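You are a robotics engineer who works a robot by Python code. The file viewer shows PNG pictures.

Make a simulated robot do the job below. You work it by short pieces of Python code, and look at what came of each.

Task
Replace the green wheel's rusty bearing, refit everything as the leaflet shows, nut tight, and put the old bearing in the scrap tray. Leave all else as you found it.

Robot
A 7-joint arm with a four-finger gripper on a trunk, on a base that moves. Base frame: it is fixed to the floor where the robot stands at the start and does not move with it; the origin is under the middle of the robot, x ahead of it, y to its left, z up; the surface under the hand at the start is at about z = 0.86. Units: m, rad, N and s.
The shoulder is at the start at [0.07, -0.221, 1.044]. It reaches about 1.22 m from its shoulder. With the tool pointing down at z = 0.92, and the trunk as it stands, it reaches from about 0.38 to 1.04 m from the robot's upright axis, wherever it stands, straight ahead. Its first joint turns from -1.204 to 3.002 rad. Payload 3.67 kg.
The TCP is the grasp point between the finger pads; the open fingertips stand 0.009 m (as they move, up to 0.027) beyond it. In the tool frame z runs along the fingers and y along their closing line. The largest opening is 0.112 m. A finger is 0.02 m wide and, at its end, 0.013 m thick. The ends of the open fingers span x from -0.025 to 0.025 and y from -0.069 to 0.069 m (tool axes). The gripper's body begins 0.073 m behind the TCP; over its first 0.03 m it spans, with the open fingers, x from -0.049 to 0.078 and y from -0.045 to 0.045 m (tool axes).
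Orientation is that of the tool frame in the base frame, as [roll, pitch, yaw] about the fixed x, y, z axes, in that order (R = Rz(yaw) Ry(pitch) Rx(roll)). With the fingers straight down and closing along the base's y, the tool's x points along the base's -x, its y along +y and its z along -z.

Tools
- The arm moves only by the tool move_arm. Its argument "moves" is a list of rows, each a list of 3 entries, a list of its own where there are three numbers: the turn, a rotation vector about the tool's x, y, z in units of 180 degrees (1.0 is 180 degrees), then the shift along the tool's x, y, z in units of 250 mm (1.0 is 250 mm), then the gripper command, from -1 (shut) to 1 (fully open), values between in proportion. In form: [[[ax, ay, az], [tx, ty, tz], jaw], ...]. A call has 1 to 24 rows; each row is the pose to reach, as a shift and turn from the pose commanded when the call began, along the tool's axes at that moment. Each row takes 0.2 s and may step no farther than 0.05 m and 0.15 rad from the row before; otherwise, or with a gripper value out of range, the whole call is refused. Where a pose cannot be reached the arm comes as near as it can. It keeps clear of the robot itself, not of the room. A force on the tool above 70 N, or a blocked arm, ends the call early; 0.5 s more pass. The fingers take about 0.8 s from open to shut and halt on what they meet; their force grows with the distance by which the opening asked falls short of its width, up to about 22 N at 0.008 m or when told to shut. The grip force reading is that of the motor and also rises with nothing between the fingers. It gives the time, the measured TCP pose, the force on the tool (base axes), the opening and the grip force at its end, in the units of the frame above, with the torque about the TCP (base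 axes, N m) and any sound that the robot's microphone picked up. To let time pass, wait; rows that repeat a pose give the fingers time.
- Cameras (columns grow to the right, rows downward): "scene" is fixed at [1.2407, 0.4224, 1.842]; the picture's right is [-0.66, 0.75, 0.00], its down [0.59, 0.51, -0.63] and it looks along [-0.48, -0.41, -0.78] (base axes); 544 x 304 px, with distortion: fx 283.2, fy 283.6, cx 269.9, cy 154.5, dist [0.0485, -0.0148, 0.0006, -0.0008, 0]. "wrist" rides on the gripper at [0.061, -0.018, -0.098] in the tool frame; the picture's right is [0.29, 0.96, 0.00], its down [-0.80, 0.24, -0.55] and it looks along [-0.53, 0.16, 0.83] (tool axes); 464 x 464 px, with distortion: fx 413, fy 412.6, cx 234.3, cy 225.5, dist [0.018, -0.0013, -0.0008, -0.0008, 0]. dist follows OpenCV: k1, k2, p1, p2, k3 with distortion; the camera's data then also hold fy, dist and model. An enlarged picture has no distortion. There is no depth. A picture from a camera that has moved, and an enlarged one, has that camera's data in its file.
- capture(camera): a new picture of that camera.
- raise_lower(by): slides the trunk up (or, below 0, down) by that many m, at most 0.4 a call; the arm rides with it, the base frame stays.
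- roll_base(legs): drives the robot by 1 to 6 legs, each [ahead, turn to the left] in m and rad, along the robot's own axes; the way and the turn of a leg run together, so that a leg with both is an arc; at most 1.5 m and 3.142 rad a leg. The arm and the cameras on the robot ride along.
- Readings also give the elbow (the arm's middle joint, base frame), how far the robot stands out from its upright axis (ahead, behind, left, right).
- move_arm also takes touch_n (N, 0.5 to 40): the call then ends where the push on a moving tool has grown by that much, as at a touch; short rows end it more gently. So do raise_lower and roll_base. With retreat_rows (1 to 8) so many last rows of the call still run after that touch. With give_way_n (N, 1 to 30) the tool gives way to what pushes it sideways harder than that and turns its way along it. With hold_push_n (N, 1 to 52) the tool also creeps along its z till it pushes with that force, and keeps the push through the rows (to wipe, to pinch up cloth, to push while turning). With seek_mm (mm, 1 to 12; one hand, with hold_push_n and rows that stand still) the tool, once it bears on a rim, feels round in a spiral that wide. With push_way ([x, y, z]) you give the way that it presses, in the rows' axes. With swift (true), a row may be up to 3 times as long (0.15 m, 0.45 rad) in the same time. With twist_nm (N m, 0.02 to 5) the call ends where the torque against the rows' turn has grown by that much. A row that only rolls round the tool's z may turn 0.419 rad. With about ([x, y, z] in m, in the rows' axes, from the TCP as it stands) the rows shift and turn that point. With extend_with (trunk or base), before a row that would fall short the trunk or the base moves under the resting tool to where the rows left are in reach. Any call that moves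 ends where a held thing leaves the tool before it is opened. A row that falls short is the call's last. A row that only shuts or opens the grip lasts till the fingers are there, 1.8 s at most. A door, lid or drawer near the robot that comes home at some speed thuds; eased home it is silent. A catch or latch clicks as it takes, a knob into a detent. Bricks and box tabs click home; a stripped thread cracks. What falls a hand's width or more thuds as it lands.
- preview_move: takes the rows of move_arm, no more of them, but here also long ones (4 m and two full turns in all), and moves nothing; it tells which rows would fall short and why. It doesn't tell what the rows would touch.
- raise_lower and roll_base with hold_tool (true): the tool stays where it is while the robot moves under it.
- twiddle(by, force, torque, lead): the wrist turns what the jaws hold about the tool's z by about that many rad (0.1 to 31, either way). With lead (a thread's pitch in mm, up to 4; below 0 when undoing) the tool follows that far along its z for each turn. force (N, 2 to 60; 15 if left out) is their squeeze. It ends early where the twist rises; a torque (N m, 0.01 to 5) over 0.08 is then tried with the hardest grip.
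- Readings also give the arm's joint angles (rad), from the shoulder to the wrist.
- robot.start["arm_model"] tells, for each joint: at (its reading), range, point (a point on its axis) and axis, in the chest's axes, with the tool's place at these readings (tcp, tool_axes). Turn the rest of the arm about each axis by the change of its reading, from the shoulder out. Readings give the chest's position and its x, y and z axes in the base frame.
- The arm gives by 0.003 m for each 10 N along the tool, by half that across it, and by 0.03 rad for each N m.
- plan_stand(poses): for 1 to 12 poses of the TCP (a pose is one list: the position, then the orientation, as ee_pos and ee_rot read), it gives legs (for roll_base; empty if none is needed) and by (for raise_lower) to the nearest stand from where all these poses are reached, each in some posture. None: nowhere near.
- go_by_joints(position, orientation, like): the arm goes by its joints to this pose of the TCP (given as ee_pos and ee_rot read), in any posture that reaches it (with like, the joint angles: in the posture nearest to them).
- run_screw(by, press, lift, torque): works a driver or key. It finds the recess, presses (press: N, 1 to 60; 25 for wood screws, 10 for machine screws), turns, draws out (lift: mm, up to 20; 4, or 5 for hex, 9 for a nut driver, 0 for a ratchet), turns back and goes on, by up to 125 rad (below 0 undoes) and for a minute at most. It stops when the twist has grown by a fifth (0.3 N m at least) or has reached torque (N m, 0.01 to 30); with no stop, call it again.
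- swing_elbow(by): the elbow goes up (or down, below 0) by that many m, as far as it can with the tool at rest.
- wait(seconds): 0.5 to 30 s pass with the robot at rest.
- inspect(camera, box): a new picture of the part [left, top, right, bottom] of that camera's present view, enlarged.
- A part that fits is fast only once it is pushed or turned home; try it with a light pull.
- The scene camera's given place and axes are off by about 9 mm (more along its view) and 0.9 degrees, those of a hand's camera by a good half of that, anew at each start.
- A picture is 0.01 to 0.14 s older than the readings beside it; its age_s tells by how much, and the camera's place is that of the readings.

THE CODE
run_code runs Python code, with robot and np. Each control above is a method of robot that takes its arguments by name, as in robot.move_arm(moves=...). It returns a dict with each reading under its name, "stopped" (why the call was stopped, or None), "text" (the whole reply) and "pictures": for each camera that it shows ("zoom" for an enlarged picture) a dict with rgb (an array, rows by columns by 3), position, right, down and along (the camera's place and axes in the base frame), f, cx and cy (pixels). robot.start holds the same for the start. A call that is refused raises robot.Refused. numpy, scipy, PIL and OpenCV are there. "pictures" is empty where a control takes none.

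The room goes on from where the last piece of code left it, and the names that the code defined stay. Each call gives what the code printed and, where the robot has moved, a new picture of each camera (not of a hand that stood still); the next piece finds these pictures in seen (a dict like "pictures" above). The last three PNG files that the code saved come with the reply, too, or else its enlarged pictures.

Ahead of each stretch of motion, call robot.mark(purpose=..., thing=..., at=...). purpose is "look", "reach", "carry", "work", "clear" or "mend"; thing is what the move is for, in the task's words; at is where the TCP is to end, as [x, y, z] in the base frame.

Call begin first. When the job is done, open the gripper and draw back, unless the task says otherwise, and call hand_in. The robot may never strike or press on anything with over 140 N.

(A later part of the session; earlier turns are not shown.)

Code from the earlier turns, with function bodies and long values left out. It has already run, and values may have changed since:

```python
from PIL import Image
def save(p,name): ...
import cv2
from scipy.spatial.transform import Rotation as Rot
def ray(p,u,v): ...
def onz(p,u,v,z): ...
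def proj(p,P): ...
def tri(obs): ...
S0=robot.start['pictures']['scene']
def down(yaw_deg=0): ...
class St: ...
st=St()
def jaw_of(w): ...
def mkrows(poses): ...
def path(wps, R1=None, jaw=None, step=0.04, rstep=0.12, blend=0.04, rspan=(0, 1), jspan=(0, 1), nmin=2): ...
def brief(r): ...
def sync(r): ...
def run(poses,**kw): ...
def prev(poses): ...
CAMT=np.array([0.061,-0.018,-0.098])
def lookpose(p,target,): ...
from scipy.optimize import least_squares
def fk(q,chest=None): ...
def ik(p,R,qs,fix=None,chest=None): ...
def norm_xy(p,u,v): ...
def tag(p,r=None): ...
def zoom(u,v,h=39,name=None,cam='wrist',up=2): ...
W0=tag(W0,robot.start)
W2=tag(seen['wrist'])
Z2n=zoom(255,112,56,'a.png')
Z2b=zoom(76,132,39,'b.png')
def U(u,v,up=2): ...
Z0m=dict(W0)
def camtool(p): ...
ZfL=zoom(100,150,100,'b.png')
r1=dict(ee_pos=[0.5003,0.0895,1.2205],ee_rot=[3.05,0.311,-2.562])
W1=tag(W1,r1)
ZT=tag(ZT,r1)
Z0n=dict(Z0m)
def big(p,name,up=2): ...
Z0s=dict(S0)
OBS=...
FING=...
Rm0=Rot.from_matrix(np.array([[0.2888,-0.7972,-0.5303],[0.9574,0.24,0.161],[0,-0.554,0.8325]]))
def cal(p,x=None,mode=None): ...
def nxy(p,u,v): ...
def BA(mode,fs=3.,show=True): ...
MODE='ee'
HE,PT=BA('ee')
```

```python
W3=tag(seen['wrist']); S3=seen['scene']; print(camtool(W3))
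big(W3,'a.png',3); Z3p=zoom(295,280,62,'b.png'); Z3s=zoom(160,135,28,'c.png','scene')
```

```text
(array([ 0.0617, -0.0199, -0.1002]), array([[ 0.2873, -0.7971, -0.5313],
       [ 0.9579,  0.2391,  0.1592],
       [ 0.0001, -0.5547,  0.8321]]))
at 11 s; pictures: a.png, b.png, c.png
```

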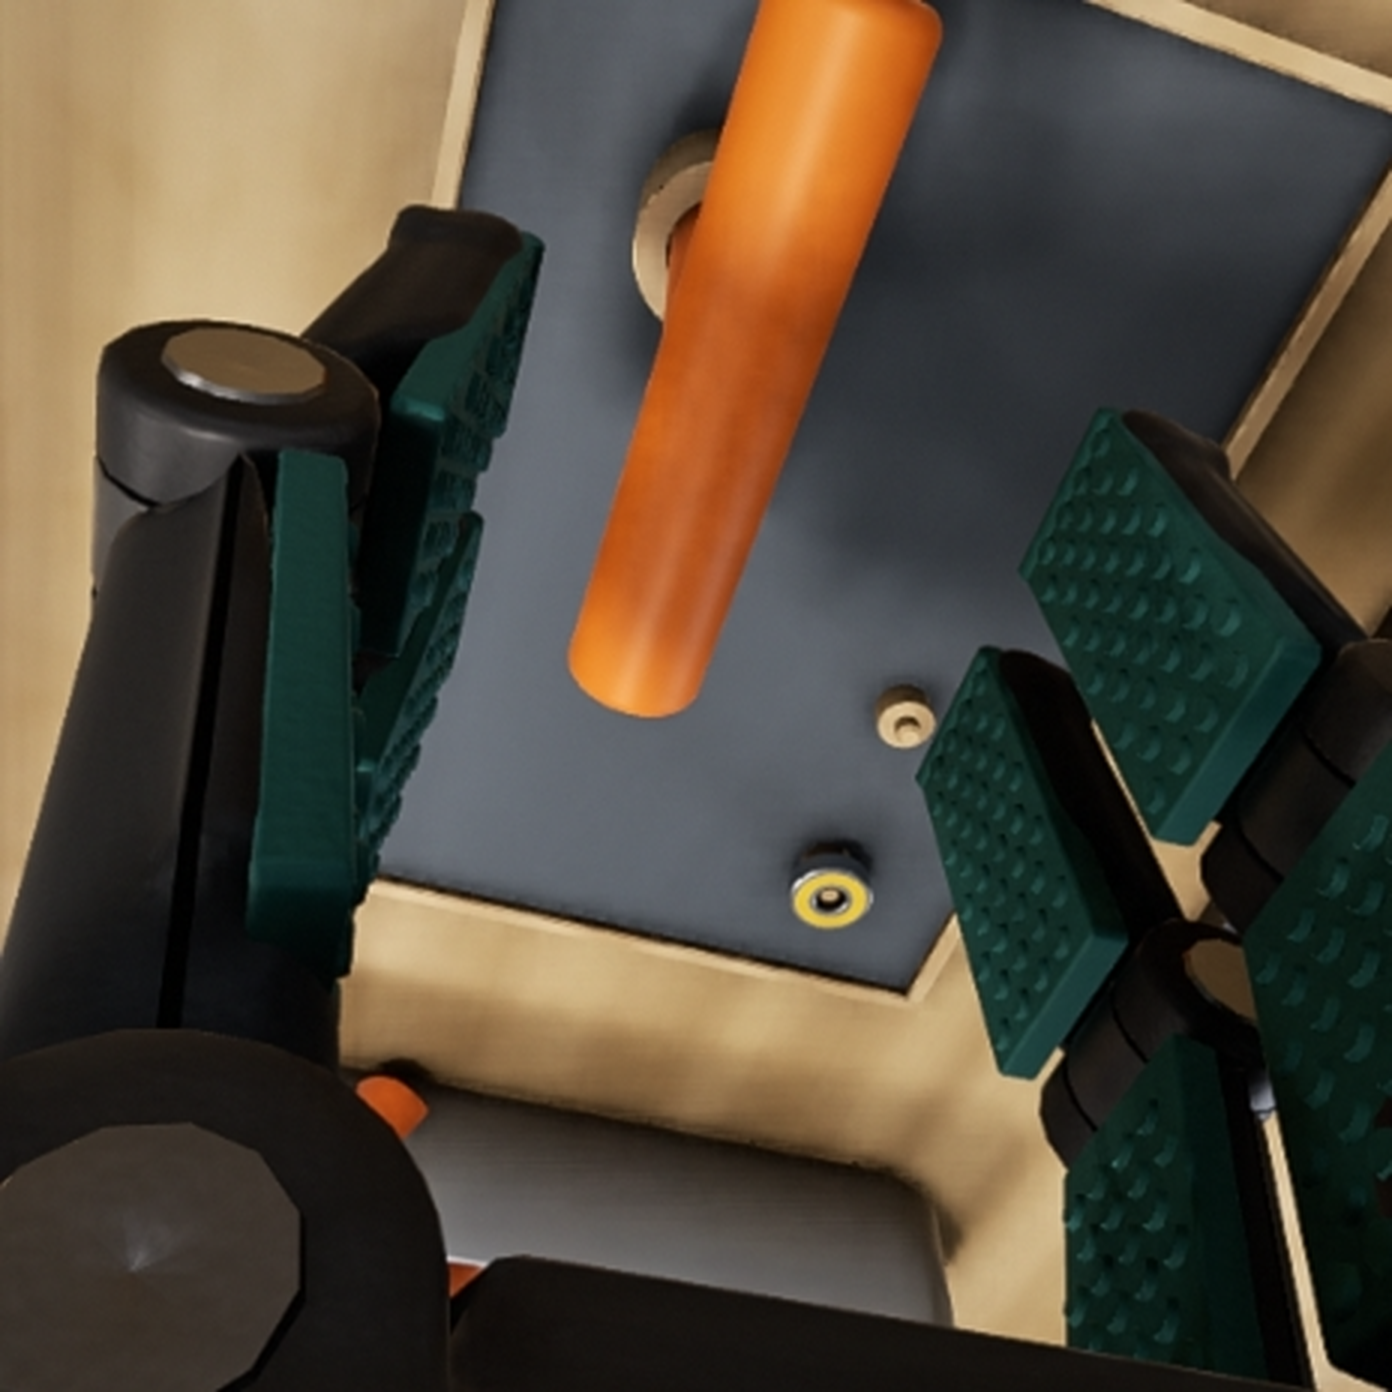

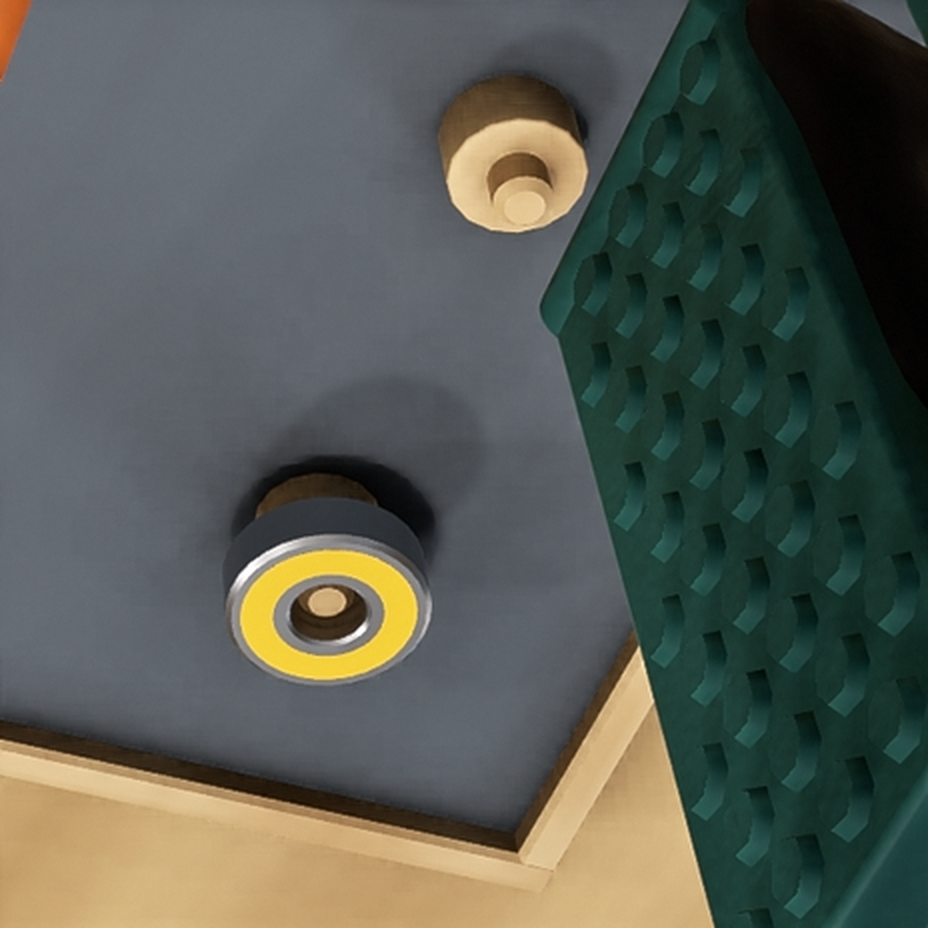

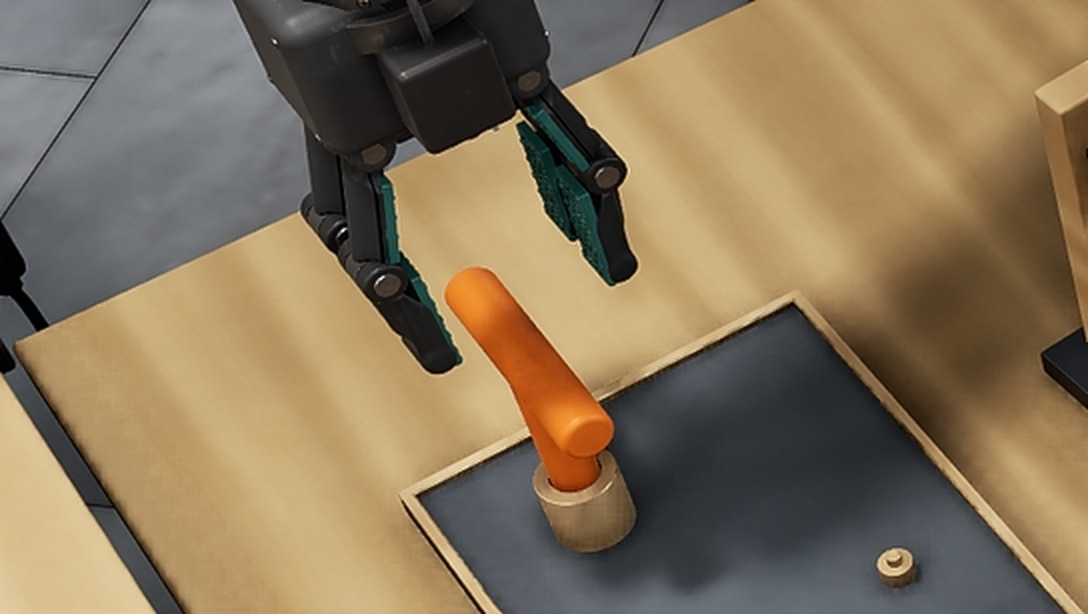

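```python
OBS['bear'].append((Z3p,*U(329,609))); OBS['matA'].append((Z3p,*U(542,892))); OBS['peg'].append((Z3p,*U(517,176)))
HE,PT=BA('ee'); _=BA('cam',3,False); _=BA('ee',300,False); _=BA('cam',300,False)
def tray_(p,u,v):
    m=nxy(p,u,v); Rc=Rm0*Rot.from_rotvec(HE[3:6]); return CAMT+HE[:3],Rc.apply([m[0],m[1],1])
def ontool(p,u,v,ax,val):
    o,d=tray_(p,u,v); return o+d*(val-o[ax])/d[ax]
for x,u,v in [(.025,1101,410),(.005,1019,572),(.025,1275,650),(.005,1153,836),(-.005,981,650),(-.025,916,776),(-.005,1092,938),(-.025,1002,1074),(.025,544,245),(.025,445,398),(-.005,483,518)]:
    print(ontool(W3,*U(u,v,3),0,x))
# bar axis from silhouettes
sil=[(W3,*U(u,v,3)) for u,v in[(759,5),(716,160),(662,340),(617,500),(574,640),(938,50),(880,210),(811,390),(760,525),(703,680)]]+[(Z0m,*U(u,v,3)) for u,v in[(140,927),(280,971),(380,1004),(520,1050),(115,1020),(300,1079),(500,1142)]]
def fb(x):
    c=np.array([x[0],-0.435,x[1]]);a=np.array([np.sin(x[2]),np.cos(x[2]),0]);e=[]
    for p,u,v in sil:
        o,d=ray(cal(p),u,v);n=np.cross(a,d);e.append(abs((o-c)@n)/np.linalg.norm(n)-x[3])
    return e
s=least_squares(fb,[0.93,0.965,0.14,0.009]);print(s.x,np.degrees(s.x[2]),np.round(s.fun*1000,1))
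zb=s.x[1]
print('ends',onz(cal(W3),*U(569,662,3),zb),onz(cal(W3),*U(698,698,3),zb),onz(cal(W3),*U(942,20,3),zb))
print('ends0',onz(cal(Z0m),*U(104,968,3),zb),onz(cal(Z0m),*U(532,1102,3),zb))
```

```text
ee cost 10.8 n 45 x [-0.0035 -0.0049  0.0031  0.0058 -0.003   0.0059 -0.0068 -0.0079 -0.0058  0.0039  0.0102 -0.0149] 
 sd [0.0006 0.0004 0.0006 0.002  0.0016 0.0017]
   axle [ 0.6978 -0.2789  1.0764] [0.0006 0.0007 0.0015] [0.7 0.5 0.8]
   nutA [ 0.6933 -0.2856  1.0759] [0.0006 0.0008 0.0017] [0.5 0.4]
   nutB [ 0.7007 -0.2862  1.0761] [0.0007 0.0008 0.0018] [0.3 0.2]
   bear [ 0.8763 -0.2708  0.8809] [0.0006 0.0007 0.0012] [0.1 0.9 1.2 0.8]
   matA [ 0.8387 -0.219   0.8698] [0.0006 0.0007 0.0013] [0.2 0.7 0.1 0.8]
   matB [ 0.7998 -0.4762  0.869 ] [0.0016 0.0011 0.0027] [0.2 0.3]
   matC [ 0.9767 -0.5033  0.8683] [0.002  0.0012 0.0026] [0.3 0.5]
   matD [ 1.0142 -0.249   0.8691] [0.0017 0.0014 0.0021] [0. 0.]
   plateA [ 0.636  -0.2133  0.8709] [0.0007 0.0009 0.0022] [0.4 0.2 0.6]
   board [ 0.7443 -0.3358  1.0221] [0.0009 0.0006 0.002 ] [0.1 0.1]
   leafA [0.7763 0.1159 0.8612] [0.001  0.001  0.0017] [1.  0.7 1.5]
   peg [ 0.8677 -0.3251  0.874 ] [0.0007 0.0008 0.0015] [0.2 0.6 0.2]
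   Tmid [ 0.9312 -0.4369  0.9614] [0.0018 0.0011 0.0021] [0. 0.]
   TA [ 0.9247 -0.4846  0.961 ] [0.0019 0.0011 0.0022] [0.2 0.4]
   TB [ 0.9378 -0.3878  0.9626] [0.0017 0.0011 0.002 ] [0.3 0.5]
cam cost 8.4 n 45 x [-0.0031 -0.0045  0.0033  0.0028 -0.0072  0.003  -0.0035 -0.0058 -0.0029  0.0045  0.0086 -0.0116] 
 sd [0.0006 0.0004 0.0006 0.002  0.0016 0.0017]
ee cost 9.7 n 45 x [-0.0036 -0.0063  0.0042  0.0039 -0.0015  0.0063 -0.0065 -0.0077 -0.0056  0.0034  0.0098 -0.0153] 
 sd [0.0016 0.0018 0.0032 0.0031 0.0042 0.0019]
cam cost 7.2 n 45 x [-0.0042 -0.0065  0.003   0.0016 -0.0033  0.0032 -0.0031 -0.0053 -0.0023  0.0046  0.0081 -0.0133] 
 sd [0.0016 0.0018 0.0032 0.0031 0.0042 0.0019]
[0.025  0.0279 0.0227]
[0.005  0.0286 0.0249]
[ 0.025   0.0278 -0.0223]
[ 0.005   0.0302 -0.0187]
[-0.005   0.0283  0.0239]
[-0.025   0.0287  0.0256]
[-0.005   0.0291 -0.0208]
[-0.025   0.0303 -0.0188]
[ 0.025  -0.0286  0.0227]
[ 0.025  -0.0307 -0.0179]
[-0.005  -0.0289  0.0247]
[0.9323 0.9605 0.1527 0.0104] 8.74791722121367 [ 0.4  0.1  0.2 -0.2  0.   0.1  0.3  0.  -0.   0.1 -0.2  0.1 -0.1 -0.2 -0.3 -0.1  0. ]
ends [ 0.9499 -0.3883  0.9605] [ 0.929  -0.3845  0.9605] [ 0.9149 -0.4831  0.9605]
ends0 [ 0.9249 -0.4863  0.9605] [ 0.9399 -0.3852  0.9605]
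at 11 s; pictures: none, as the robot has not moved
```

```python
YW=81.3; PW=np.array([0.9322,-0.4356,0.957])
def grip(j,**kw): return run([(st.p,st.R,j)],**kw)
robot.mark(purpose='reach',thing='T-wrench',at=PW.tolist())
pl=path([PW],down(YW),jaw=jaw_of(0.04),step=0.02)
r=run(pl+[(PW,down(YW),-1.0)]); rW=r
```

```text
t 13.0 pos [ 0.9322 -0.437   0.9566] rot [ 3.14   0.001 -1.724] F [-0.5, 0.3, 0.8] M [0.0, 0.02, -0.03] w 0.0195 gf 21.7 stopped: None
 q [2.044, 0.667, 0.899, 1.066, -1.072, -1.452, -1.175] elbow [0.4583, -0.5192, 1.2185] chest [0.0017, -0.0011, 1.0433]
  > joints allow a turn about the tool's z of: [5.061, -1.745]
at 13 s; pictures: scene, wrist
```

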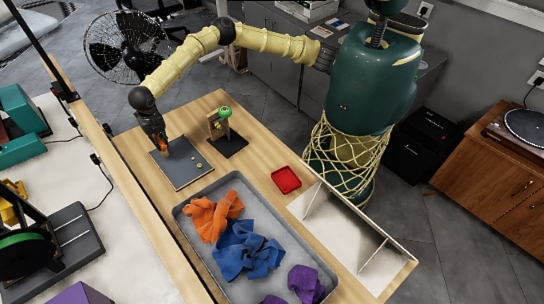

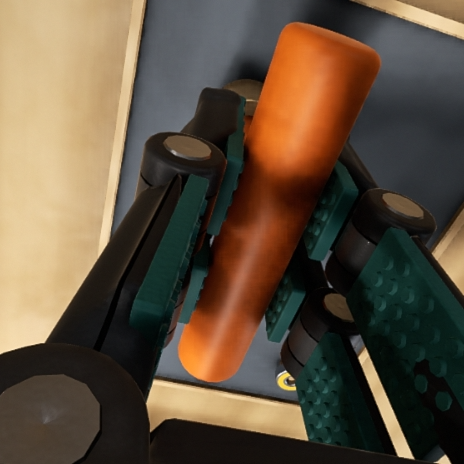

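```python
W4=tag(seen['wrist']); print(camtool(W4)); big(W4,'a.png',3); Z4s=zoom(160,140,26,'c.png','scene')
print(robot.capture(camera='wrist')['pictures']['wrist']['position'],W4['position'],rW['pictures']['wrist']['position'])
print(fk(rW['joint angles'])[0], fk(rW['joint angles'])[1].as_euler('xyz'))
```

```text
(array([ 0.0601, -0.0205, -0.0978]), array([[ 0.2899, -0.7965, -0.5304],
       [ 0.9571,  0.2417,  0.1602],
       [ 0.0006, -0.5541,  0.8324]]))
Traceback (most recent call last):
  File "code23", line 3, in <module>
    print(robot.capture(camera='wrist')['pictures']['wrist']['position'],W4['position'],rW['pictures']['wrist']['position'])
                                                                                        ~~~~~~~~~~~~~~^^^^^^^^^
KeyError: 'wrist'
at 13 s; pictures: a.png, c.png
```

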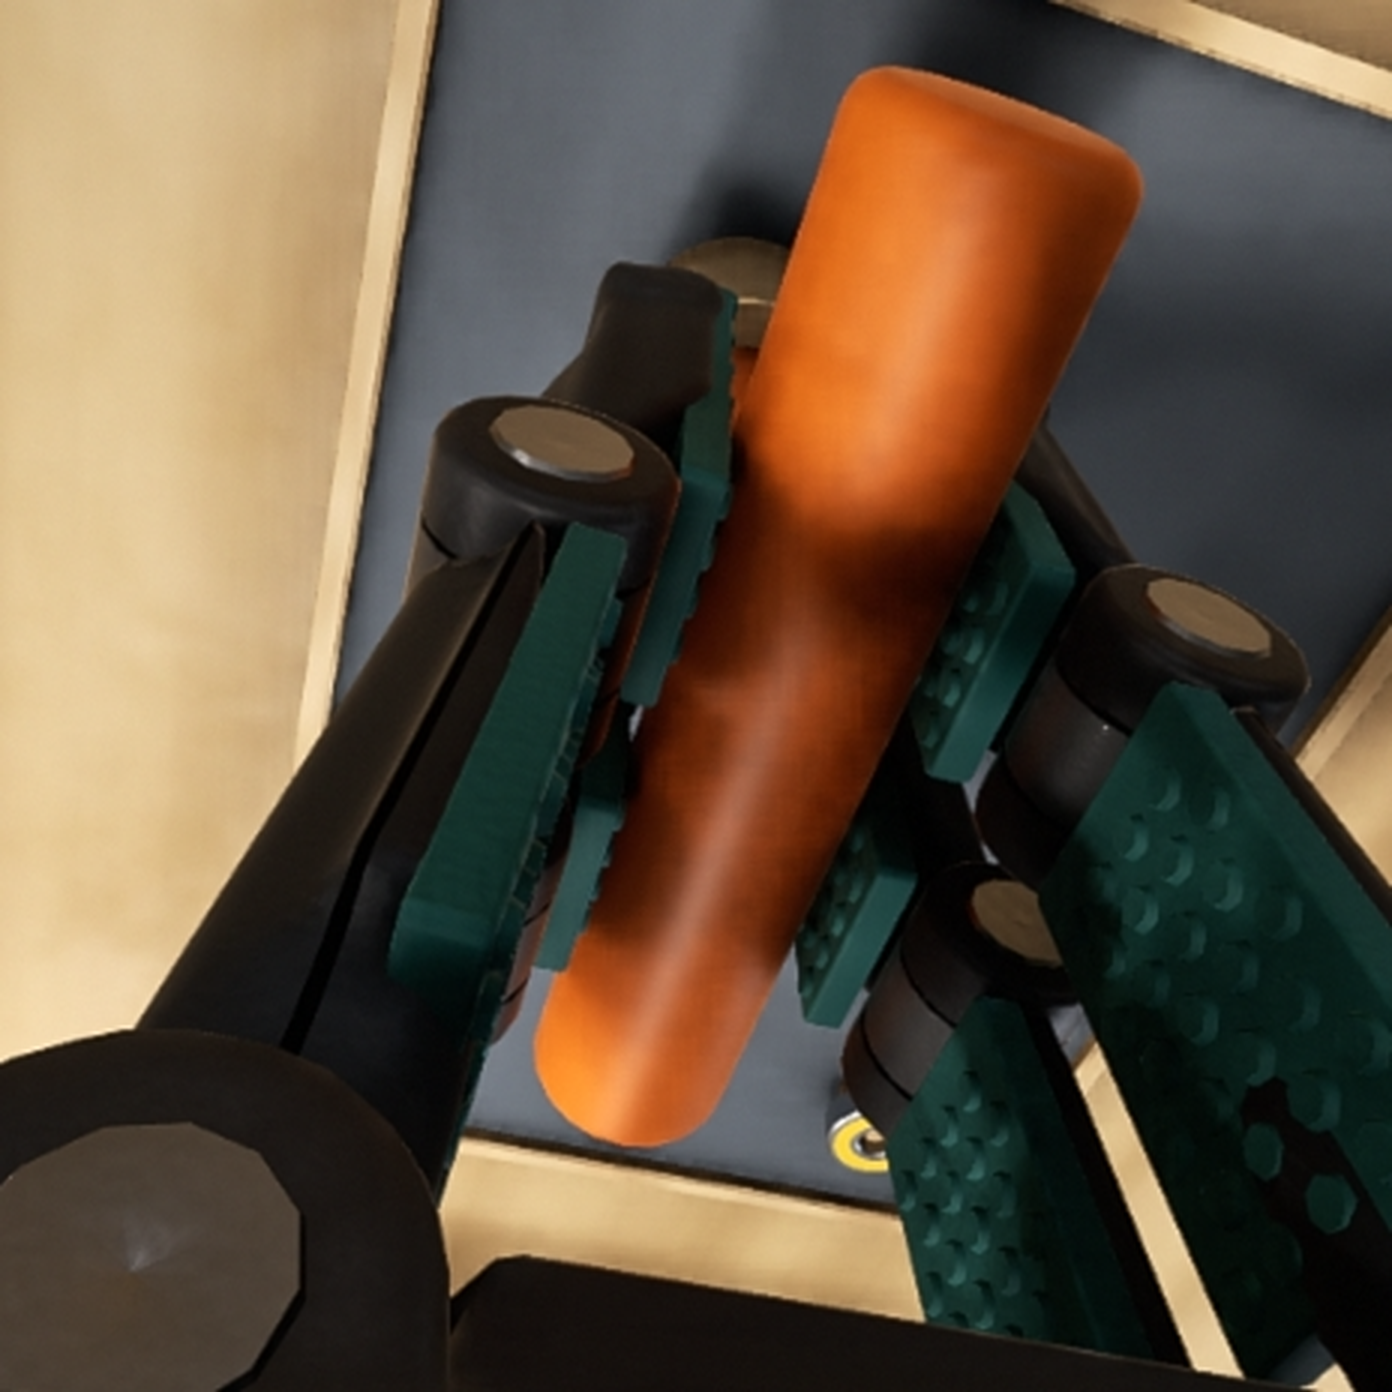

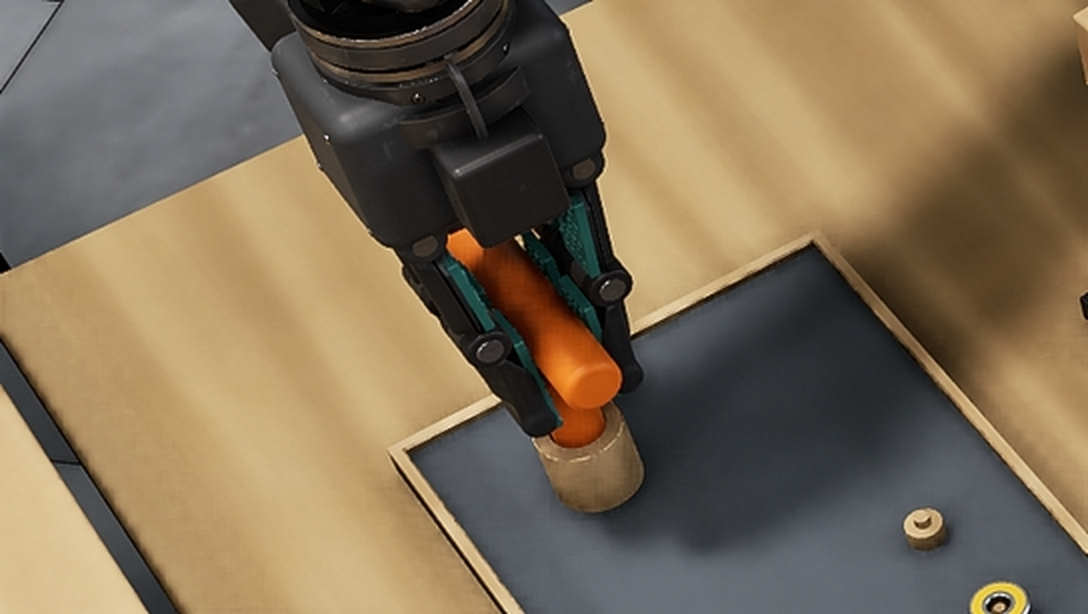

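```python
sil4=[U(u,v,3) for u,v in[(840,100),(790,255),(745,400),(553,985),(1138,215),(1045,410),(930,668),(800,930),(722,1098)]]
def fb(x):
    c=np.array([0,x[0],x[1]]);a=np.array([1,x[2],x[3]]);e=[]
    for u,v in sil4:
        o,d=tray_(W4,u,v);n=np.cross(a,d);e.append(abs((o-c)@n)/np.linalg.norm(n)-0.010)
    return e
s=least_squares(fb,[0,-0.004,0,0]);print(s.x,np.round(s.fun*1000,2))
for z in(s.x[1],-0.0035):
  print([ontool(W4,*U(u,v,3),2,z) for u,v in[(534,1050),(718,1105),(852,72),(1146,185)]], ontool(W4,*U(612,1143,3),2,z-0.009),ontool(W4,*U(1005,95,3),2,z+0.008))
PN=PT['axle'].copy()
pl=path([PW+[0,0,0.2],[0.80,-0.35,1.215],[PN[0],PN[1],1.215],[PN[0],PN[1],1.185]],down(20),blend=0.06,rspan=(0.15,0.9)); prev(pl)
```

```text
[-0.001  -0.0107 -0.0025 -0.0144] [ 0.04  0.03 -0.1   0.02 -0.08 -0.12  0.34 -0.12 -0.03]
[array([-0.0438, -0.0109, -0.0107]), array([-0.0468,  0.0094, -0.0107]), array([ 0.0496, -0.011 , -0.0107]), array([ 0.0488,  0.0094, -0.0107])] [-0.0439 -0.0022 -0.0197] [ 0.0505  0.0005 -0.0027]
[array([-0.0523, -0.0099, -0.0035]), array([-0.0556,  0.0122, -0.0035]), array([ 0.049 , -0.01  , -0.0035]), array([ 0.048 ,  0.0121, -0.0035])] [-0.0535 -0.0002 -0.0125] [0.0499 0.0024 0.0045]
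17 rows: every row is in reach
at 13 s; pictures: scene, wrist
```

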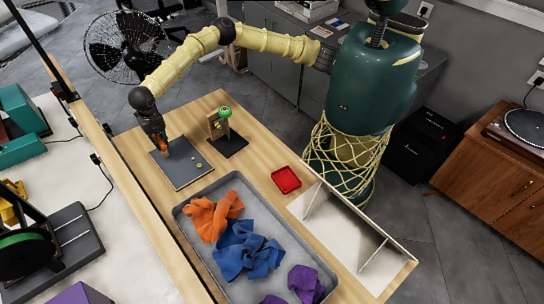

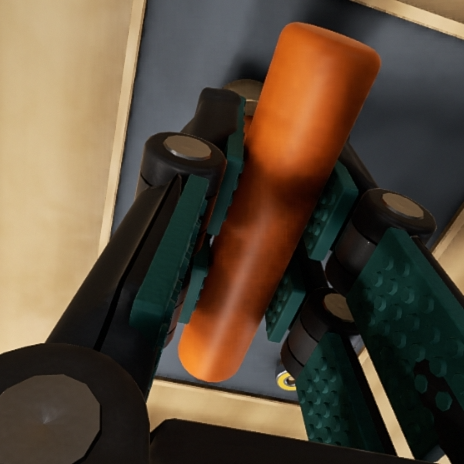

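```python
cs=np.array([onz(cal(Z2n),*U(u,v),1.077) for u,v in[(501,416),(369,461),(343,592),(446,679),(577,634),(603,507)]]); c=cs.mean(0); print(c,np.degrees(np.arctan2(*(cs-c)[:,1::-1].T))%60,np.linalg.norm(cs-c,axis=1))
PN=np.array([0.6977,-0.2790,1.0775])
robot.mark(purpose='carry',thing='T-wrench to the nut',at=[PN[0],PN[1],1.18])
pl=path([PW+[0,0,0.17],[0.80,-0.35,1.215],[PN[0],PN[1],1.215],[PN[0],PN[1],1.18]],down(-4),blend=0.09,rspan=(0.2,0.9),step=0.035)
r=run(pl)
Z5s=zoom(226,103,26,'c.png','scene')
```

```text
[ 0.6973 -0.2795  1.077 ] [56.3024 55.5698 54.7525 56.2067 56.8401 54.9148] [0.0075 0.0076 0.0076 0.0076 0.0077 0.0074]
t 18.1 pos [ 0.6983 -0.2792  1.1805] rot [ 3.14  -0.001  3.075] F [0.1, 0.2, -1.1] M [-0.02, 0.01, 0.0] w 0.0195 gf 21.3 stopped: None
 q [2.66, 0.684, 0.717, 1.674, -0.815, -1.518, 0.675] elbow [0.2906, -0.5328, 1.4008] chest [0.0017, -0.0009, 1.0429]
  > joints allow a turn about the tool's z of: [3.316, -3.84]
at 18 s; pictures: scene, wrist, c.png
```

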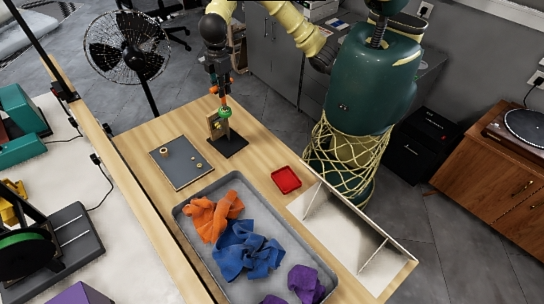

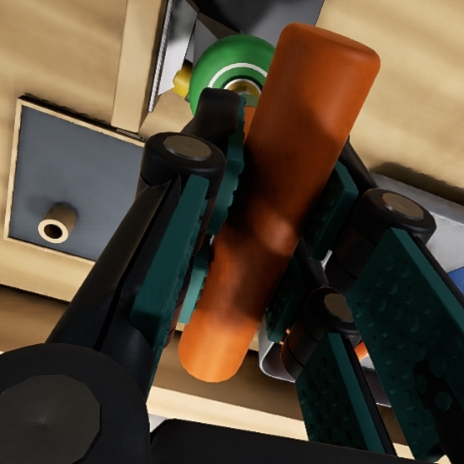

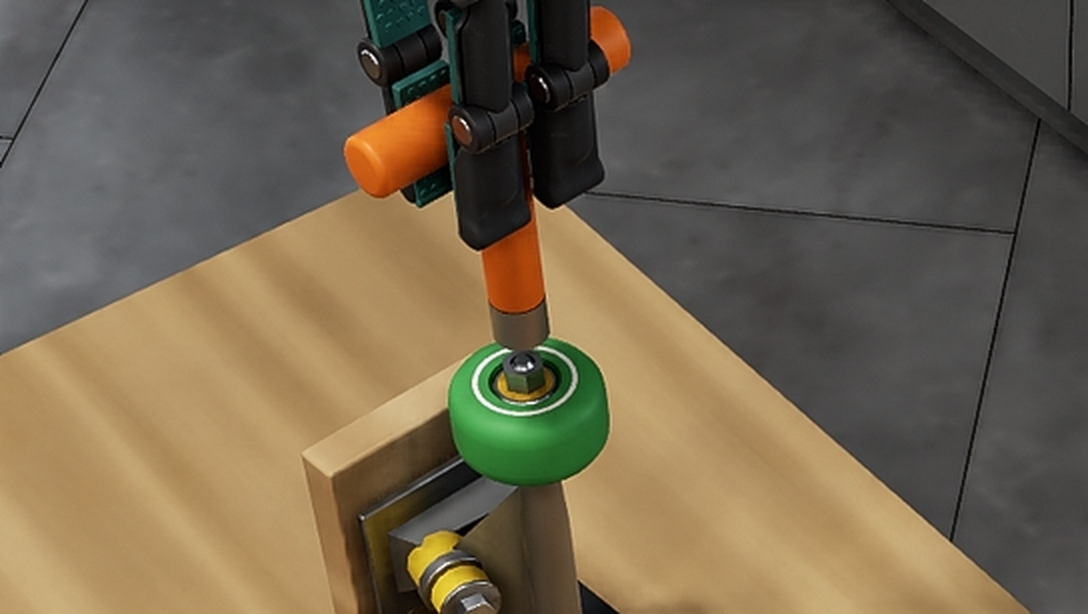

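```python
W5=tag(seen['wrist']); Z5w=zoom(235,75,45); Z5h=zoom(60,170,80)
robot.mark(purpose='work',thing='nut, loosened with the T-wrench',at=[PN[0],PN[1],1.16])
r=run(path([[PN[0],PN[1],1.173]]))
r=robot.run_screw(by=-5.0,press=10,lift=9,torque=4.0); st.last=r; brief(r); sync(r)
Z6s=zoom(226,103,26,'c.png','scene')
```

```text
t 18.8 pos [ 0.6968 -0.2795  1.1726] rot [ 3.14  -0.003  3.075] F [0.4, -0.5, -1.0] M [0.0, 0.02, 0.01] w 0.0195 gf 21.6 stopped: None
 q [2.658, 0.688, 0.712, 1.686, -0.819, -1.508, 0.679] elbow [0.2875, -0.5331, 1.3998] chest [0.0017, -0.001, 1.0429]
  > joints allow a turn about the tool's z of: [3.316, -3.84]
t 70.4 pos [ 0.6994 -0.2728  1.1576] rot [ 3.095 -0.071 -0.66 ] F [-2.8, 0.2, 1.8] M [-0.07, 0.16, 0.0] w 0.0195 gf 21.9 stopped: the bit has left its recess
 q [2.773, 0.513, 0.469, 1.721, -0.714, -1.349, -1.963] elbow [0.2646, -0.4615, 1.4617] chest [-0.001, 0.0009, 1.0431]
  > turned: -2.129
  > stopped: the bit has left its recess
at 70 s; pictures: scene, wrist, c.png
```

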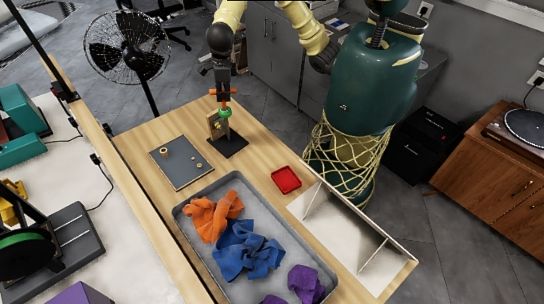

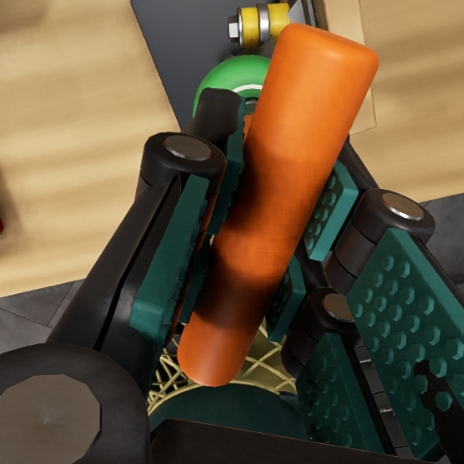

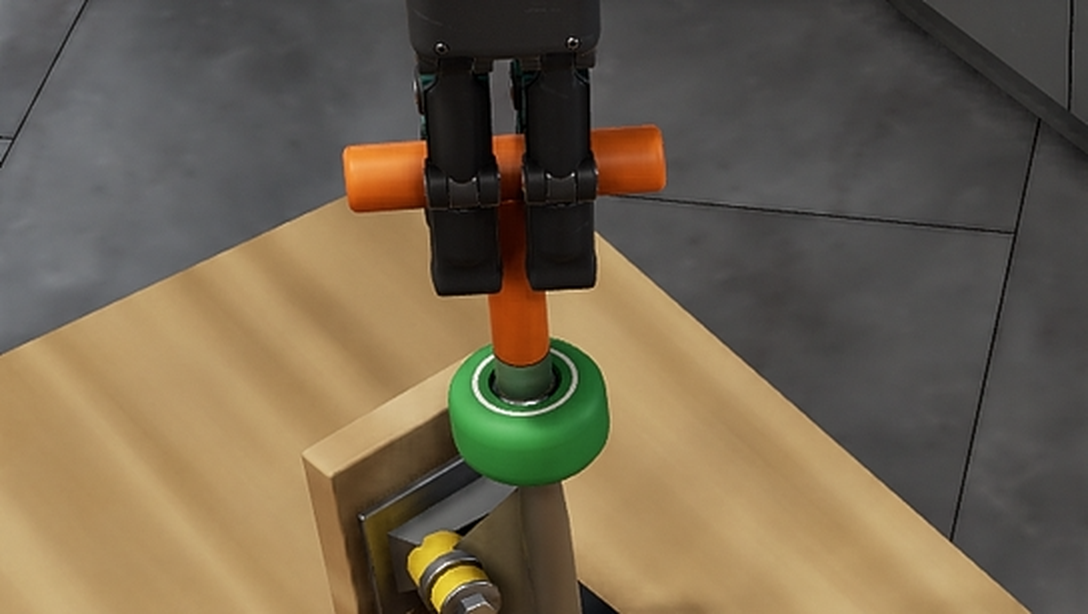

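```python
W6=tag(seen['wrist']); print(st.last['text']); print(camtool(W6))
a=Image.fromarray(np.hstack([W5['rgb'],W6['rgb']])).resize((1856,928),Image.LANCZOS).save('a.png')
Z6w=zoom(235,85,45); Image.fromarray(np.hstack([Z5w['rgb'],Z6w['rgb']])).resize((1856,928),Image.LANCZOS).save('b.png')
Image.fromarray(np.hstack([Z5s['rgb'][100:260,200:330],Z6s['rgb'][100:260,200:330]])).resize((1560,960),Image.LANCZOS).save('c.png')
print(st.p+st.R.apply([0,0,0.088]))
```

```text
time_s: 70.4
ee_pos: [0.6994, -0.2728, 1.1576]
ee_rot: [3.095, -0.071, -0.66]
contact_force: [-2.8, 0.2, 1.8]
moment: [-0.07, 0.16, 0.0]
gripper_width: 0.0195
grip_force: 21.9
joint angles: [2.773, 0.513, 0.469, 1.721, -0.714, -1.349, -1.963]
elbow: [0.2646, -0.4615, 1.4617]
trunk travel left (down, up): [-0.492, 0.348]
robot x, y, heading: [-0.0018, -0.0004, -0.001]
stands out: [0.779, 0.28, 0.3, 0.556]
chest position: [-0.001, 0.0009, 1.0431]
chest axes: [[1.0, -0.0003, 0.0], [0.0003, 1.0, -0.0004], [0.0, 0.0004, 1.0]]
turned: -2.129
stopped: the bit has left its recess
(array([ 0.0614, -0.0171, -0.0989]), array([[ 0.2871, -0.7979, -0.53  ],
       [ 0.9578,  0.2382,  0.1603],
       [-0.0016, -0.5536,  0.8328]]))
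[ 0.7018 -0.2799  1.0699]
at 70 s; pictures: a.png, b.png, c.png
```

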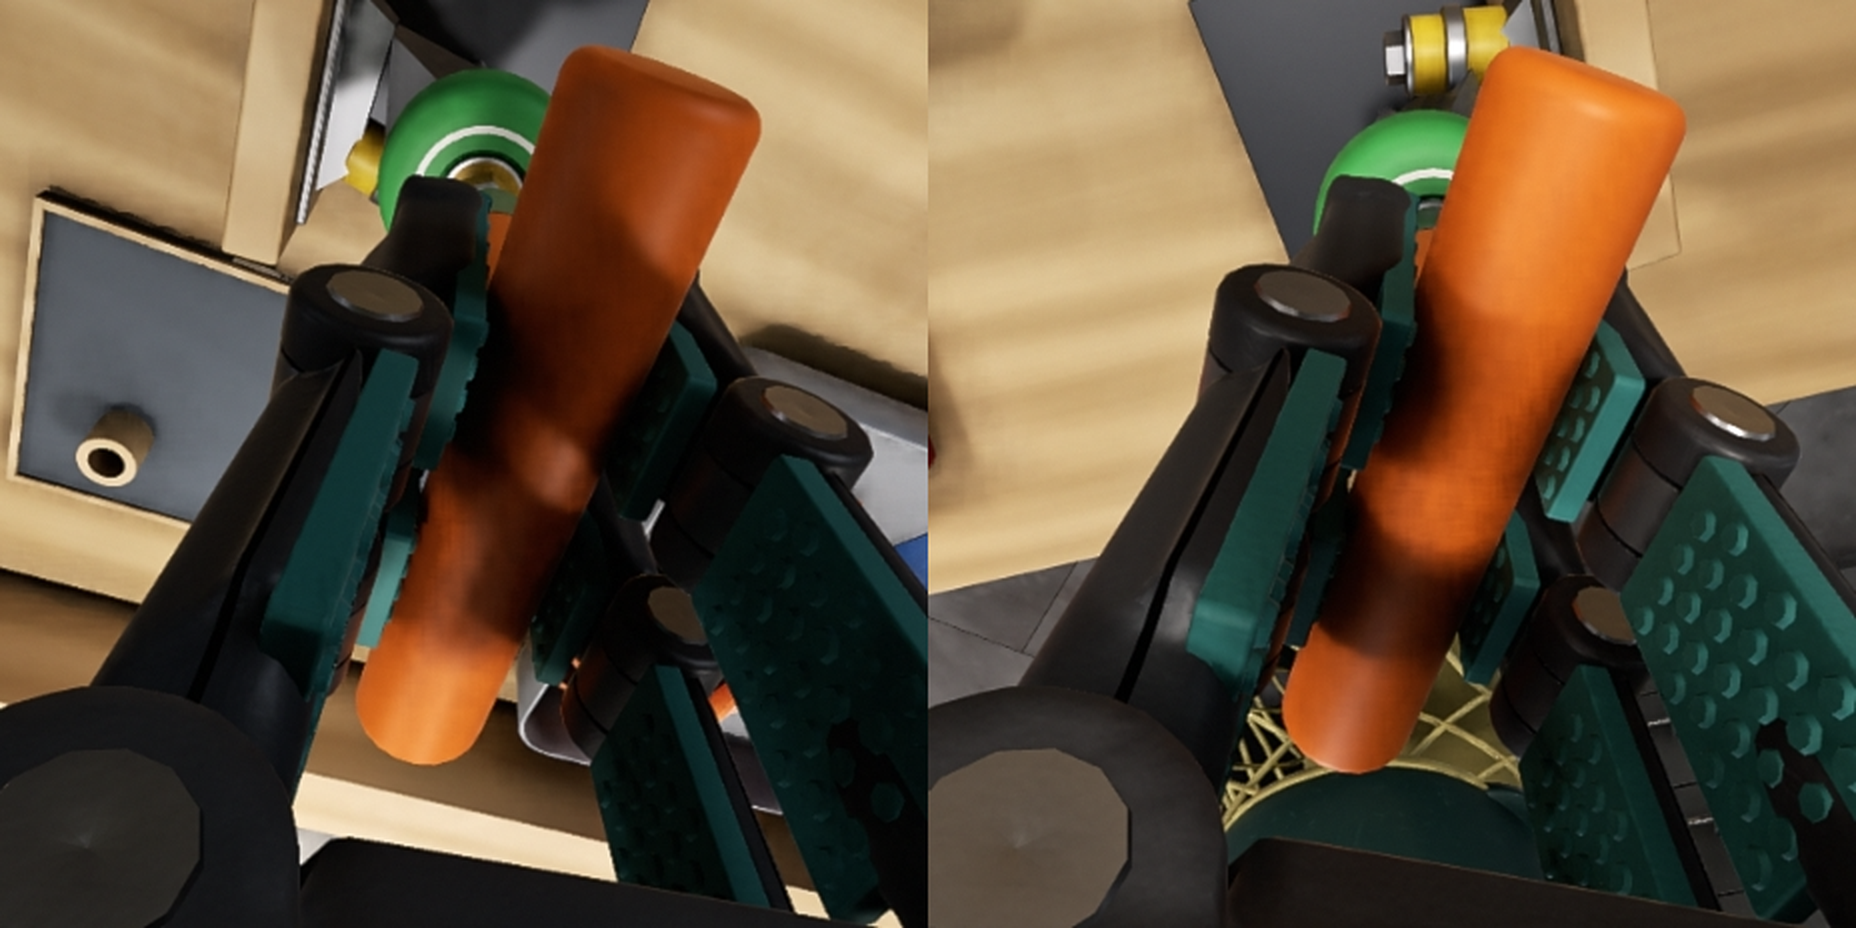

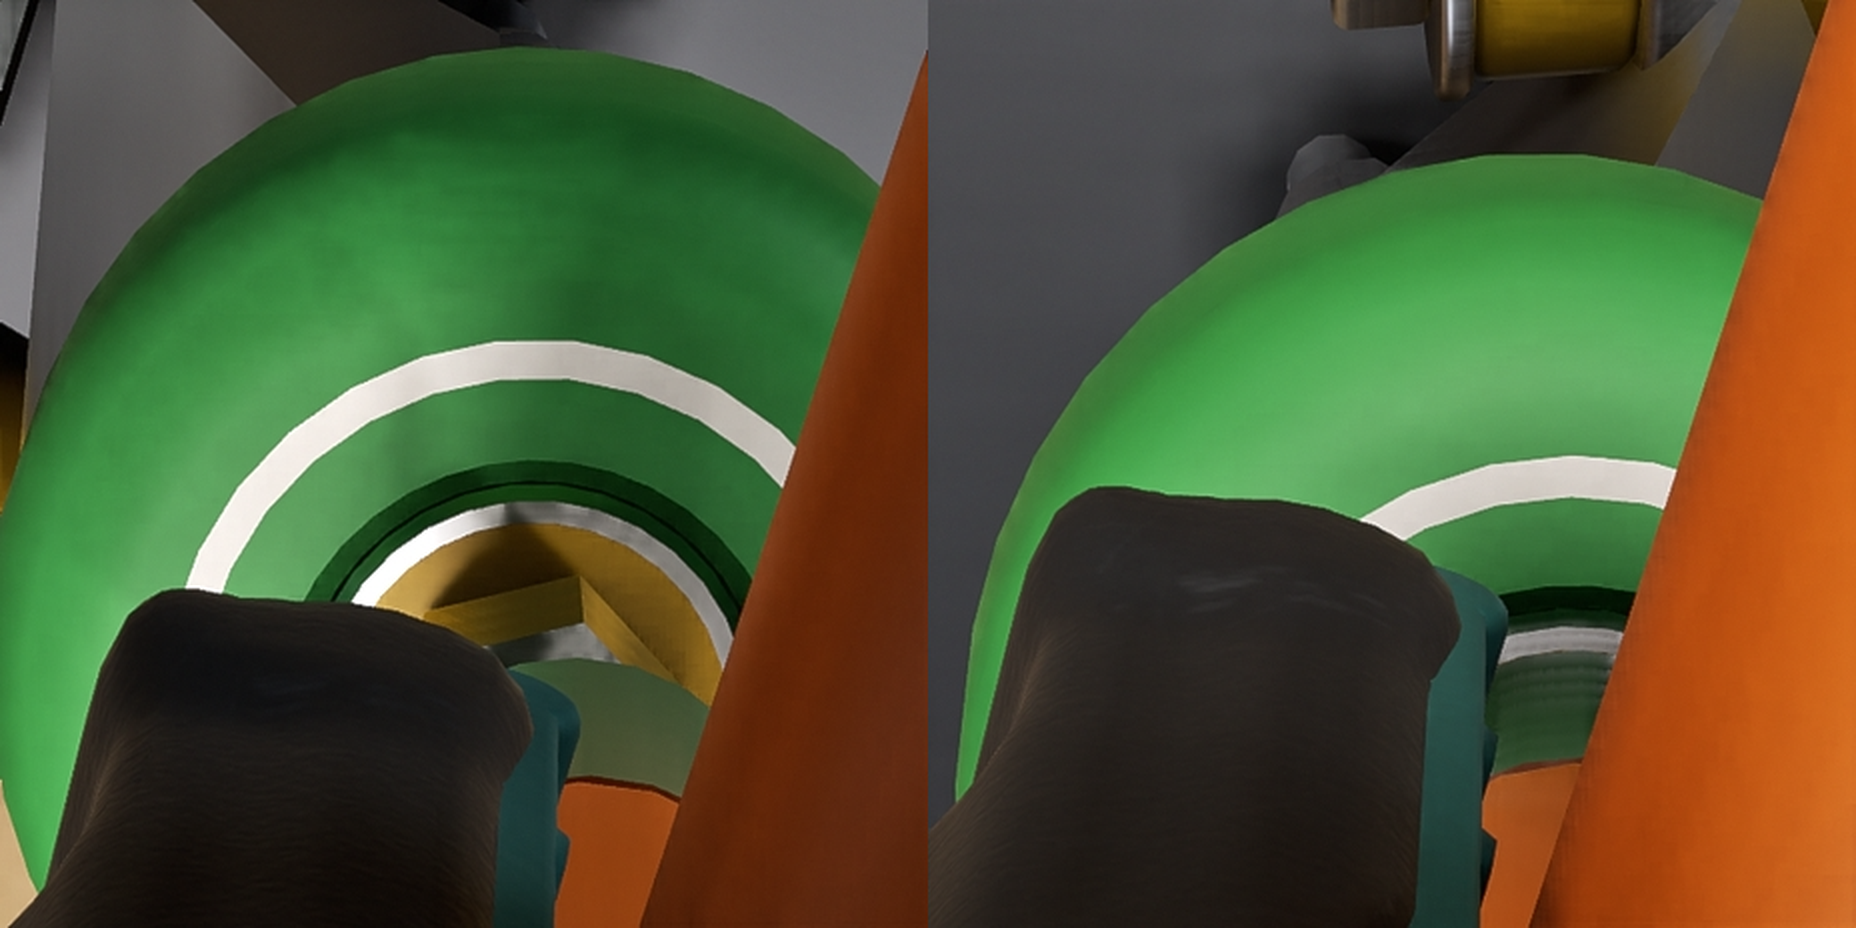

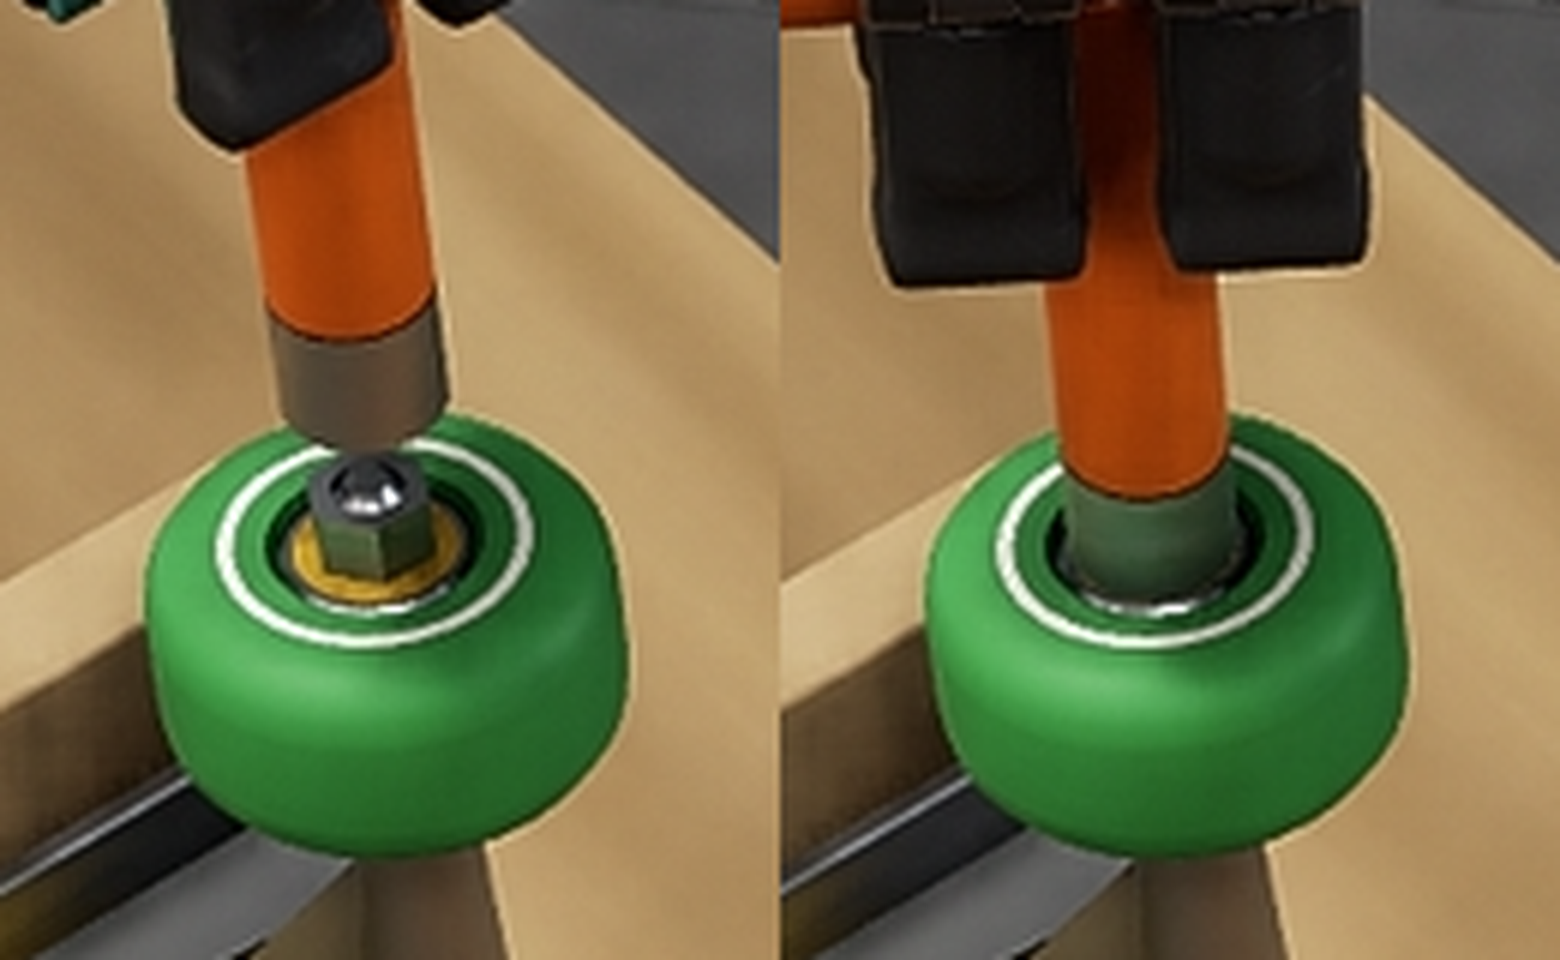

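```python
def rays(p,uv):
    uv=np.asarray(uv,float); fx=p['f'];fy=p.get('fy',fx)
    if 'dist' in p:
        m=cv2.undistortPoints(uv.reshape(-1,1,2),np.array([[fx,0,p['cx']],[0,fy,p['cy']],[0,0,1.]]),np.array(p['dist'],float)).reshape(-1,2)
    else: m=(uv-[p['cx'],p['cy']])/[fx,fy]
    return m[:,:1]*p['right']+m[:,1:]*p['down']+p['along']
def onzs(p,uv,z):
    d=rays(p,uv); return p['position']+d*((z-p['position'][2])/d[:,2:])
def topview(p,c,z,half=0.03,res=0.0001,grid=0.005):
    # picture laid flat on the plane z: right = -y, up = +x
    q=cal(p); n=int(round(2*half/res)); a=(np.arange(n)+.5)*res-half
    Y,X=np.meshgrid(c[1]-a,c[0]-a); P=np.stack([X,Y,np.full_like(X,z)],-1)-q['position']
    zz=P@q['along'];x=P@q['right']/zz;y=P@q['down']/zz
    if 'dist' in q:
        k1,k2,p1,p2,k3=q['dist'];r2=x*x+y*y;s=1+k1*r2+k2*r2*r2; x,y=x*s+2*p1*x*y+p2*(r2+2*x*x),y*s+p1*(r2+2*y*y)+2*p2*x*y
    return cv2.remap(p['rgb'],(q['cx']+q['f']*x).astype('f4'),(q['cy']+q.get('fy',q['f'])*y).astype('f4'),cv2.INTER_CUBIC)
def ringfit(p,c,z,R=None,r0=0.0165,tol=0.004):
    im=p['rgb'].astype(int); m=(im.min(2)>150)&(im.max(2)-im.min(2)<35); v,u=np.nonzero(m)
    P=onzs(cal(p),np.c_[u,v],z)[:,:2]; c=np.array(c[:2],float); r=r0
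    for t in(tol,0.003,0.002,0.0015,0.0013):
        Q=P[abs(np.linalg.norm(P-c,axis=1)-r)<t]
        s=least_squares(lambda x:np.linalg.norm(Q-x[:2],axis=1)-(R or x[2]),np.r_[c,r]); c=s.x[:2]; r=R or s.x[2]
    return c,round(r,5),len(Q),round(s.fun.std(),5)
for z in(1.070,1.072,1.074):
    print(z); a=ringfit(Z2n,PN,z); print(' 2',a); print(' 0',ringfit(Z0n,PN,z)); print(' 5',ringfit(Z5w,PN,z,a[1],tol=0.003)); print(' 6',ringfit(Z6w,[0.699,-0.281],z,a[1],tol=0.003))
```

```text
1.07
 2 (array([ 0.6972, -0.2798]), np.float64(0.01698), 13542, np.float64(0.00048))
 0 (array([ 0.6964, -0.2808]), np.float64(0.01692), 1676, np.float64(0.00049))
 5 (array([ 0.6981, -0.281 ]), np.float64(0.01698), 6664, np.float64(0.00048))
 6 (array([ 0.6977, -0.2806]), np.float64(0.01698), 3039, np.float64(0.00048))
1.072
 2 (array([ 0.6971, -0.2805]), np.float64(0.0168), 13542, np.float64(0.00048))
 0 (array([ 0.6951, -0.2822]), np.float64(0.01681), 1676, np.float64(0.00049))
 5 (array([ 0.6975, -0.2812]), np.float64(0.0168), 6664, np.float64(0.00048))
 6 (array([ 0.6983, -0.2806]), np.float64(0.0168), 3039, np.float64(0.00048))
1.074
 2 (array([ 0.6969, -0.2811]), np.float64(0.01662), 13542, np.float64(0.00047))
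 0 (array([ 0.6967, -0.2856]), np.float64(0.01366), 920, np.float64(0.00061))
 5 (array([ 0.6969, -0.2814]), np.float64(0.01662), 6664, np.float64(0.00047))
 6 (array([ 0.6989, -0.2806]), np.float64(0.01662), 3039, np.float64(0.00047))
at 70 s; pictures: none, as the robot has not moved
```

```python
AX=np.array([0.6976,-0.2806])
tipw=np.array([0.6977,-0.2806,1.0698]); tipt=st.R.inv().apply(tipw-st.p); bar=np.array([-0.001,0,-0.008]); print(tipt)
def align(a,b):
    a=a/np.linalg.norm(a);b=b/np.linalg.norm(b);v=np.cross(a,b);return Rot.from_rotvec(v/np.linalg.norm(v)*np.arccos(a@b))
Rw=align(np.array([0,0,1.]),tipt-bar)
R0=st.R; lean=R0*Rw*down(142.2).inv(); print(np.degrees(lean.as_rotvec()))
pl=[]
for k in range(1,13):
    s=k/12; R=Rot.from_rotvec(lean.as_rotvec()*max(0,1-2*s))*down(142.2+42*s)*Rw.inv()
    pl.append((tipw-R.apply(tipt),R,-1.0))
robot.mark(purpose='work',thing='nut, loosened with the T-wrench',at=pl[-1][0].tolist())
r=run(pl,twist_nm=0.5)
Z7s=zoom(226,103,26,'c.png','scene'); Z7w=zoom(235,85,45,'b.png',up=1)
```

```text
[-0.0028  0.0031  0.0881]
[-5.4049  0.404  -0.2006]
t 73.1 pos [ 0.6977 -0.2816  1.1566] rot [-3.1   -0.016  0.069] F [-2.8, 0.5, 0.5] M [0.0, 0.28, -0.02] w 0.0195 gf 22.0 stopped: None
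 q [2.69, 0.675, 0.634, 1.707, -0.771, -1.424, -2.637] elbow [0.28, -0.5287, 1.4092] chest [0.0, -0.0004, 1.0442]
  > joints allow a turn about the tool's z of: [4.712, -0.524]
at 73 s; pictures: scene, wrist, c.png, b.png
```

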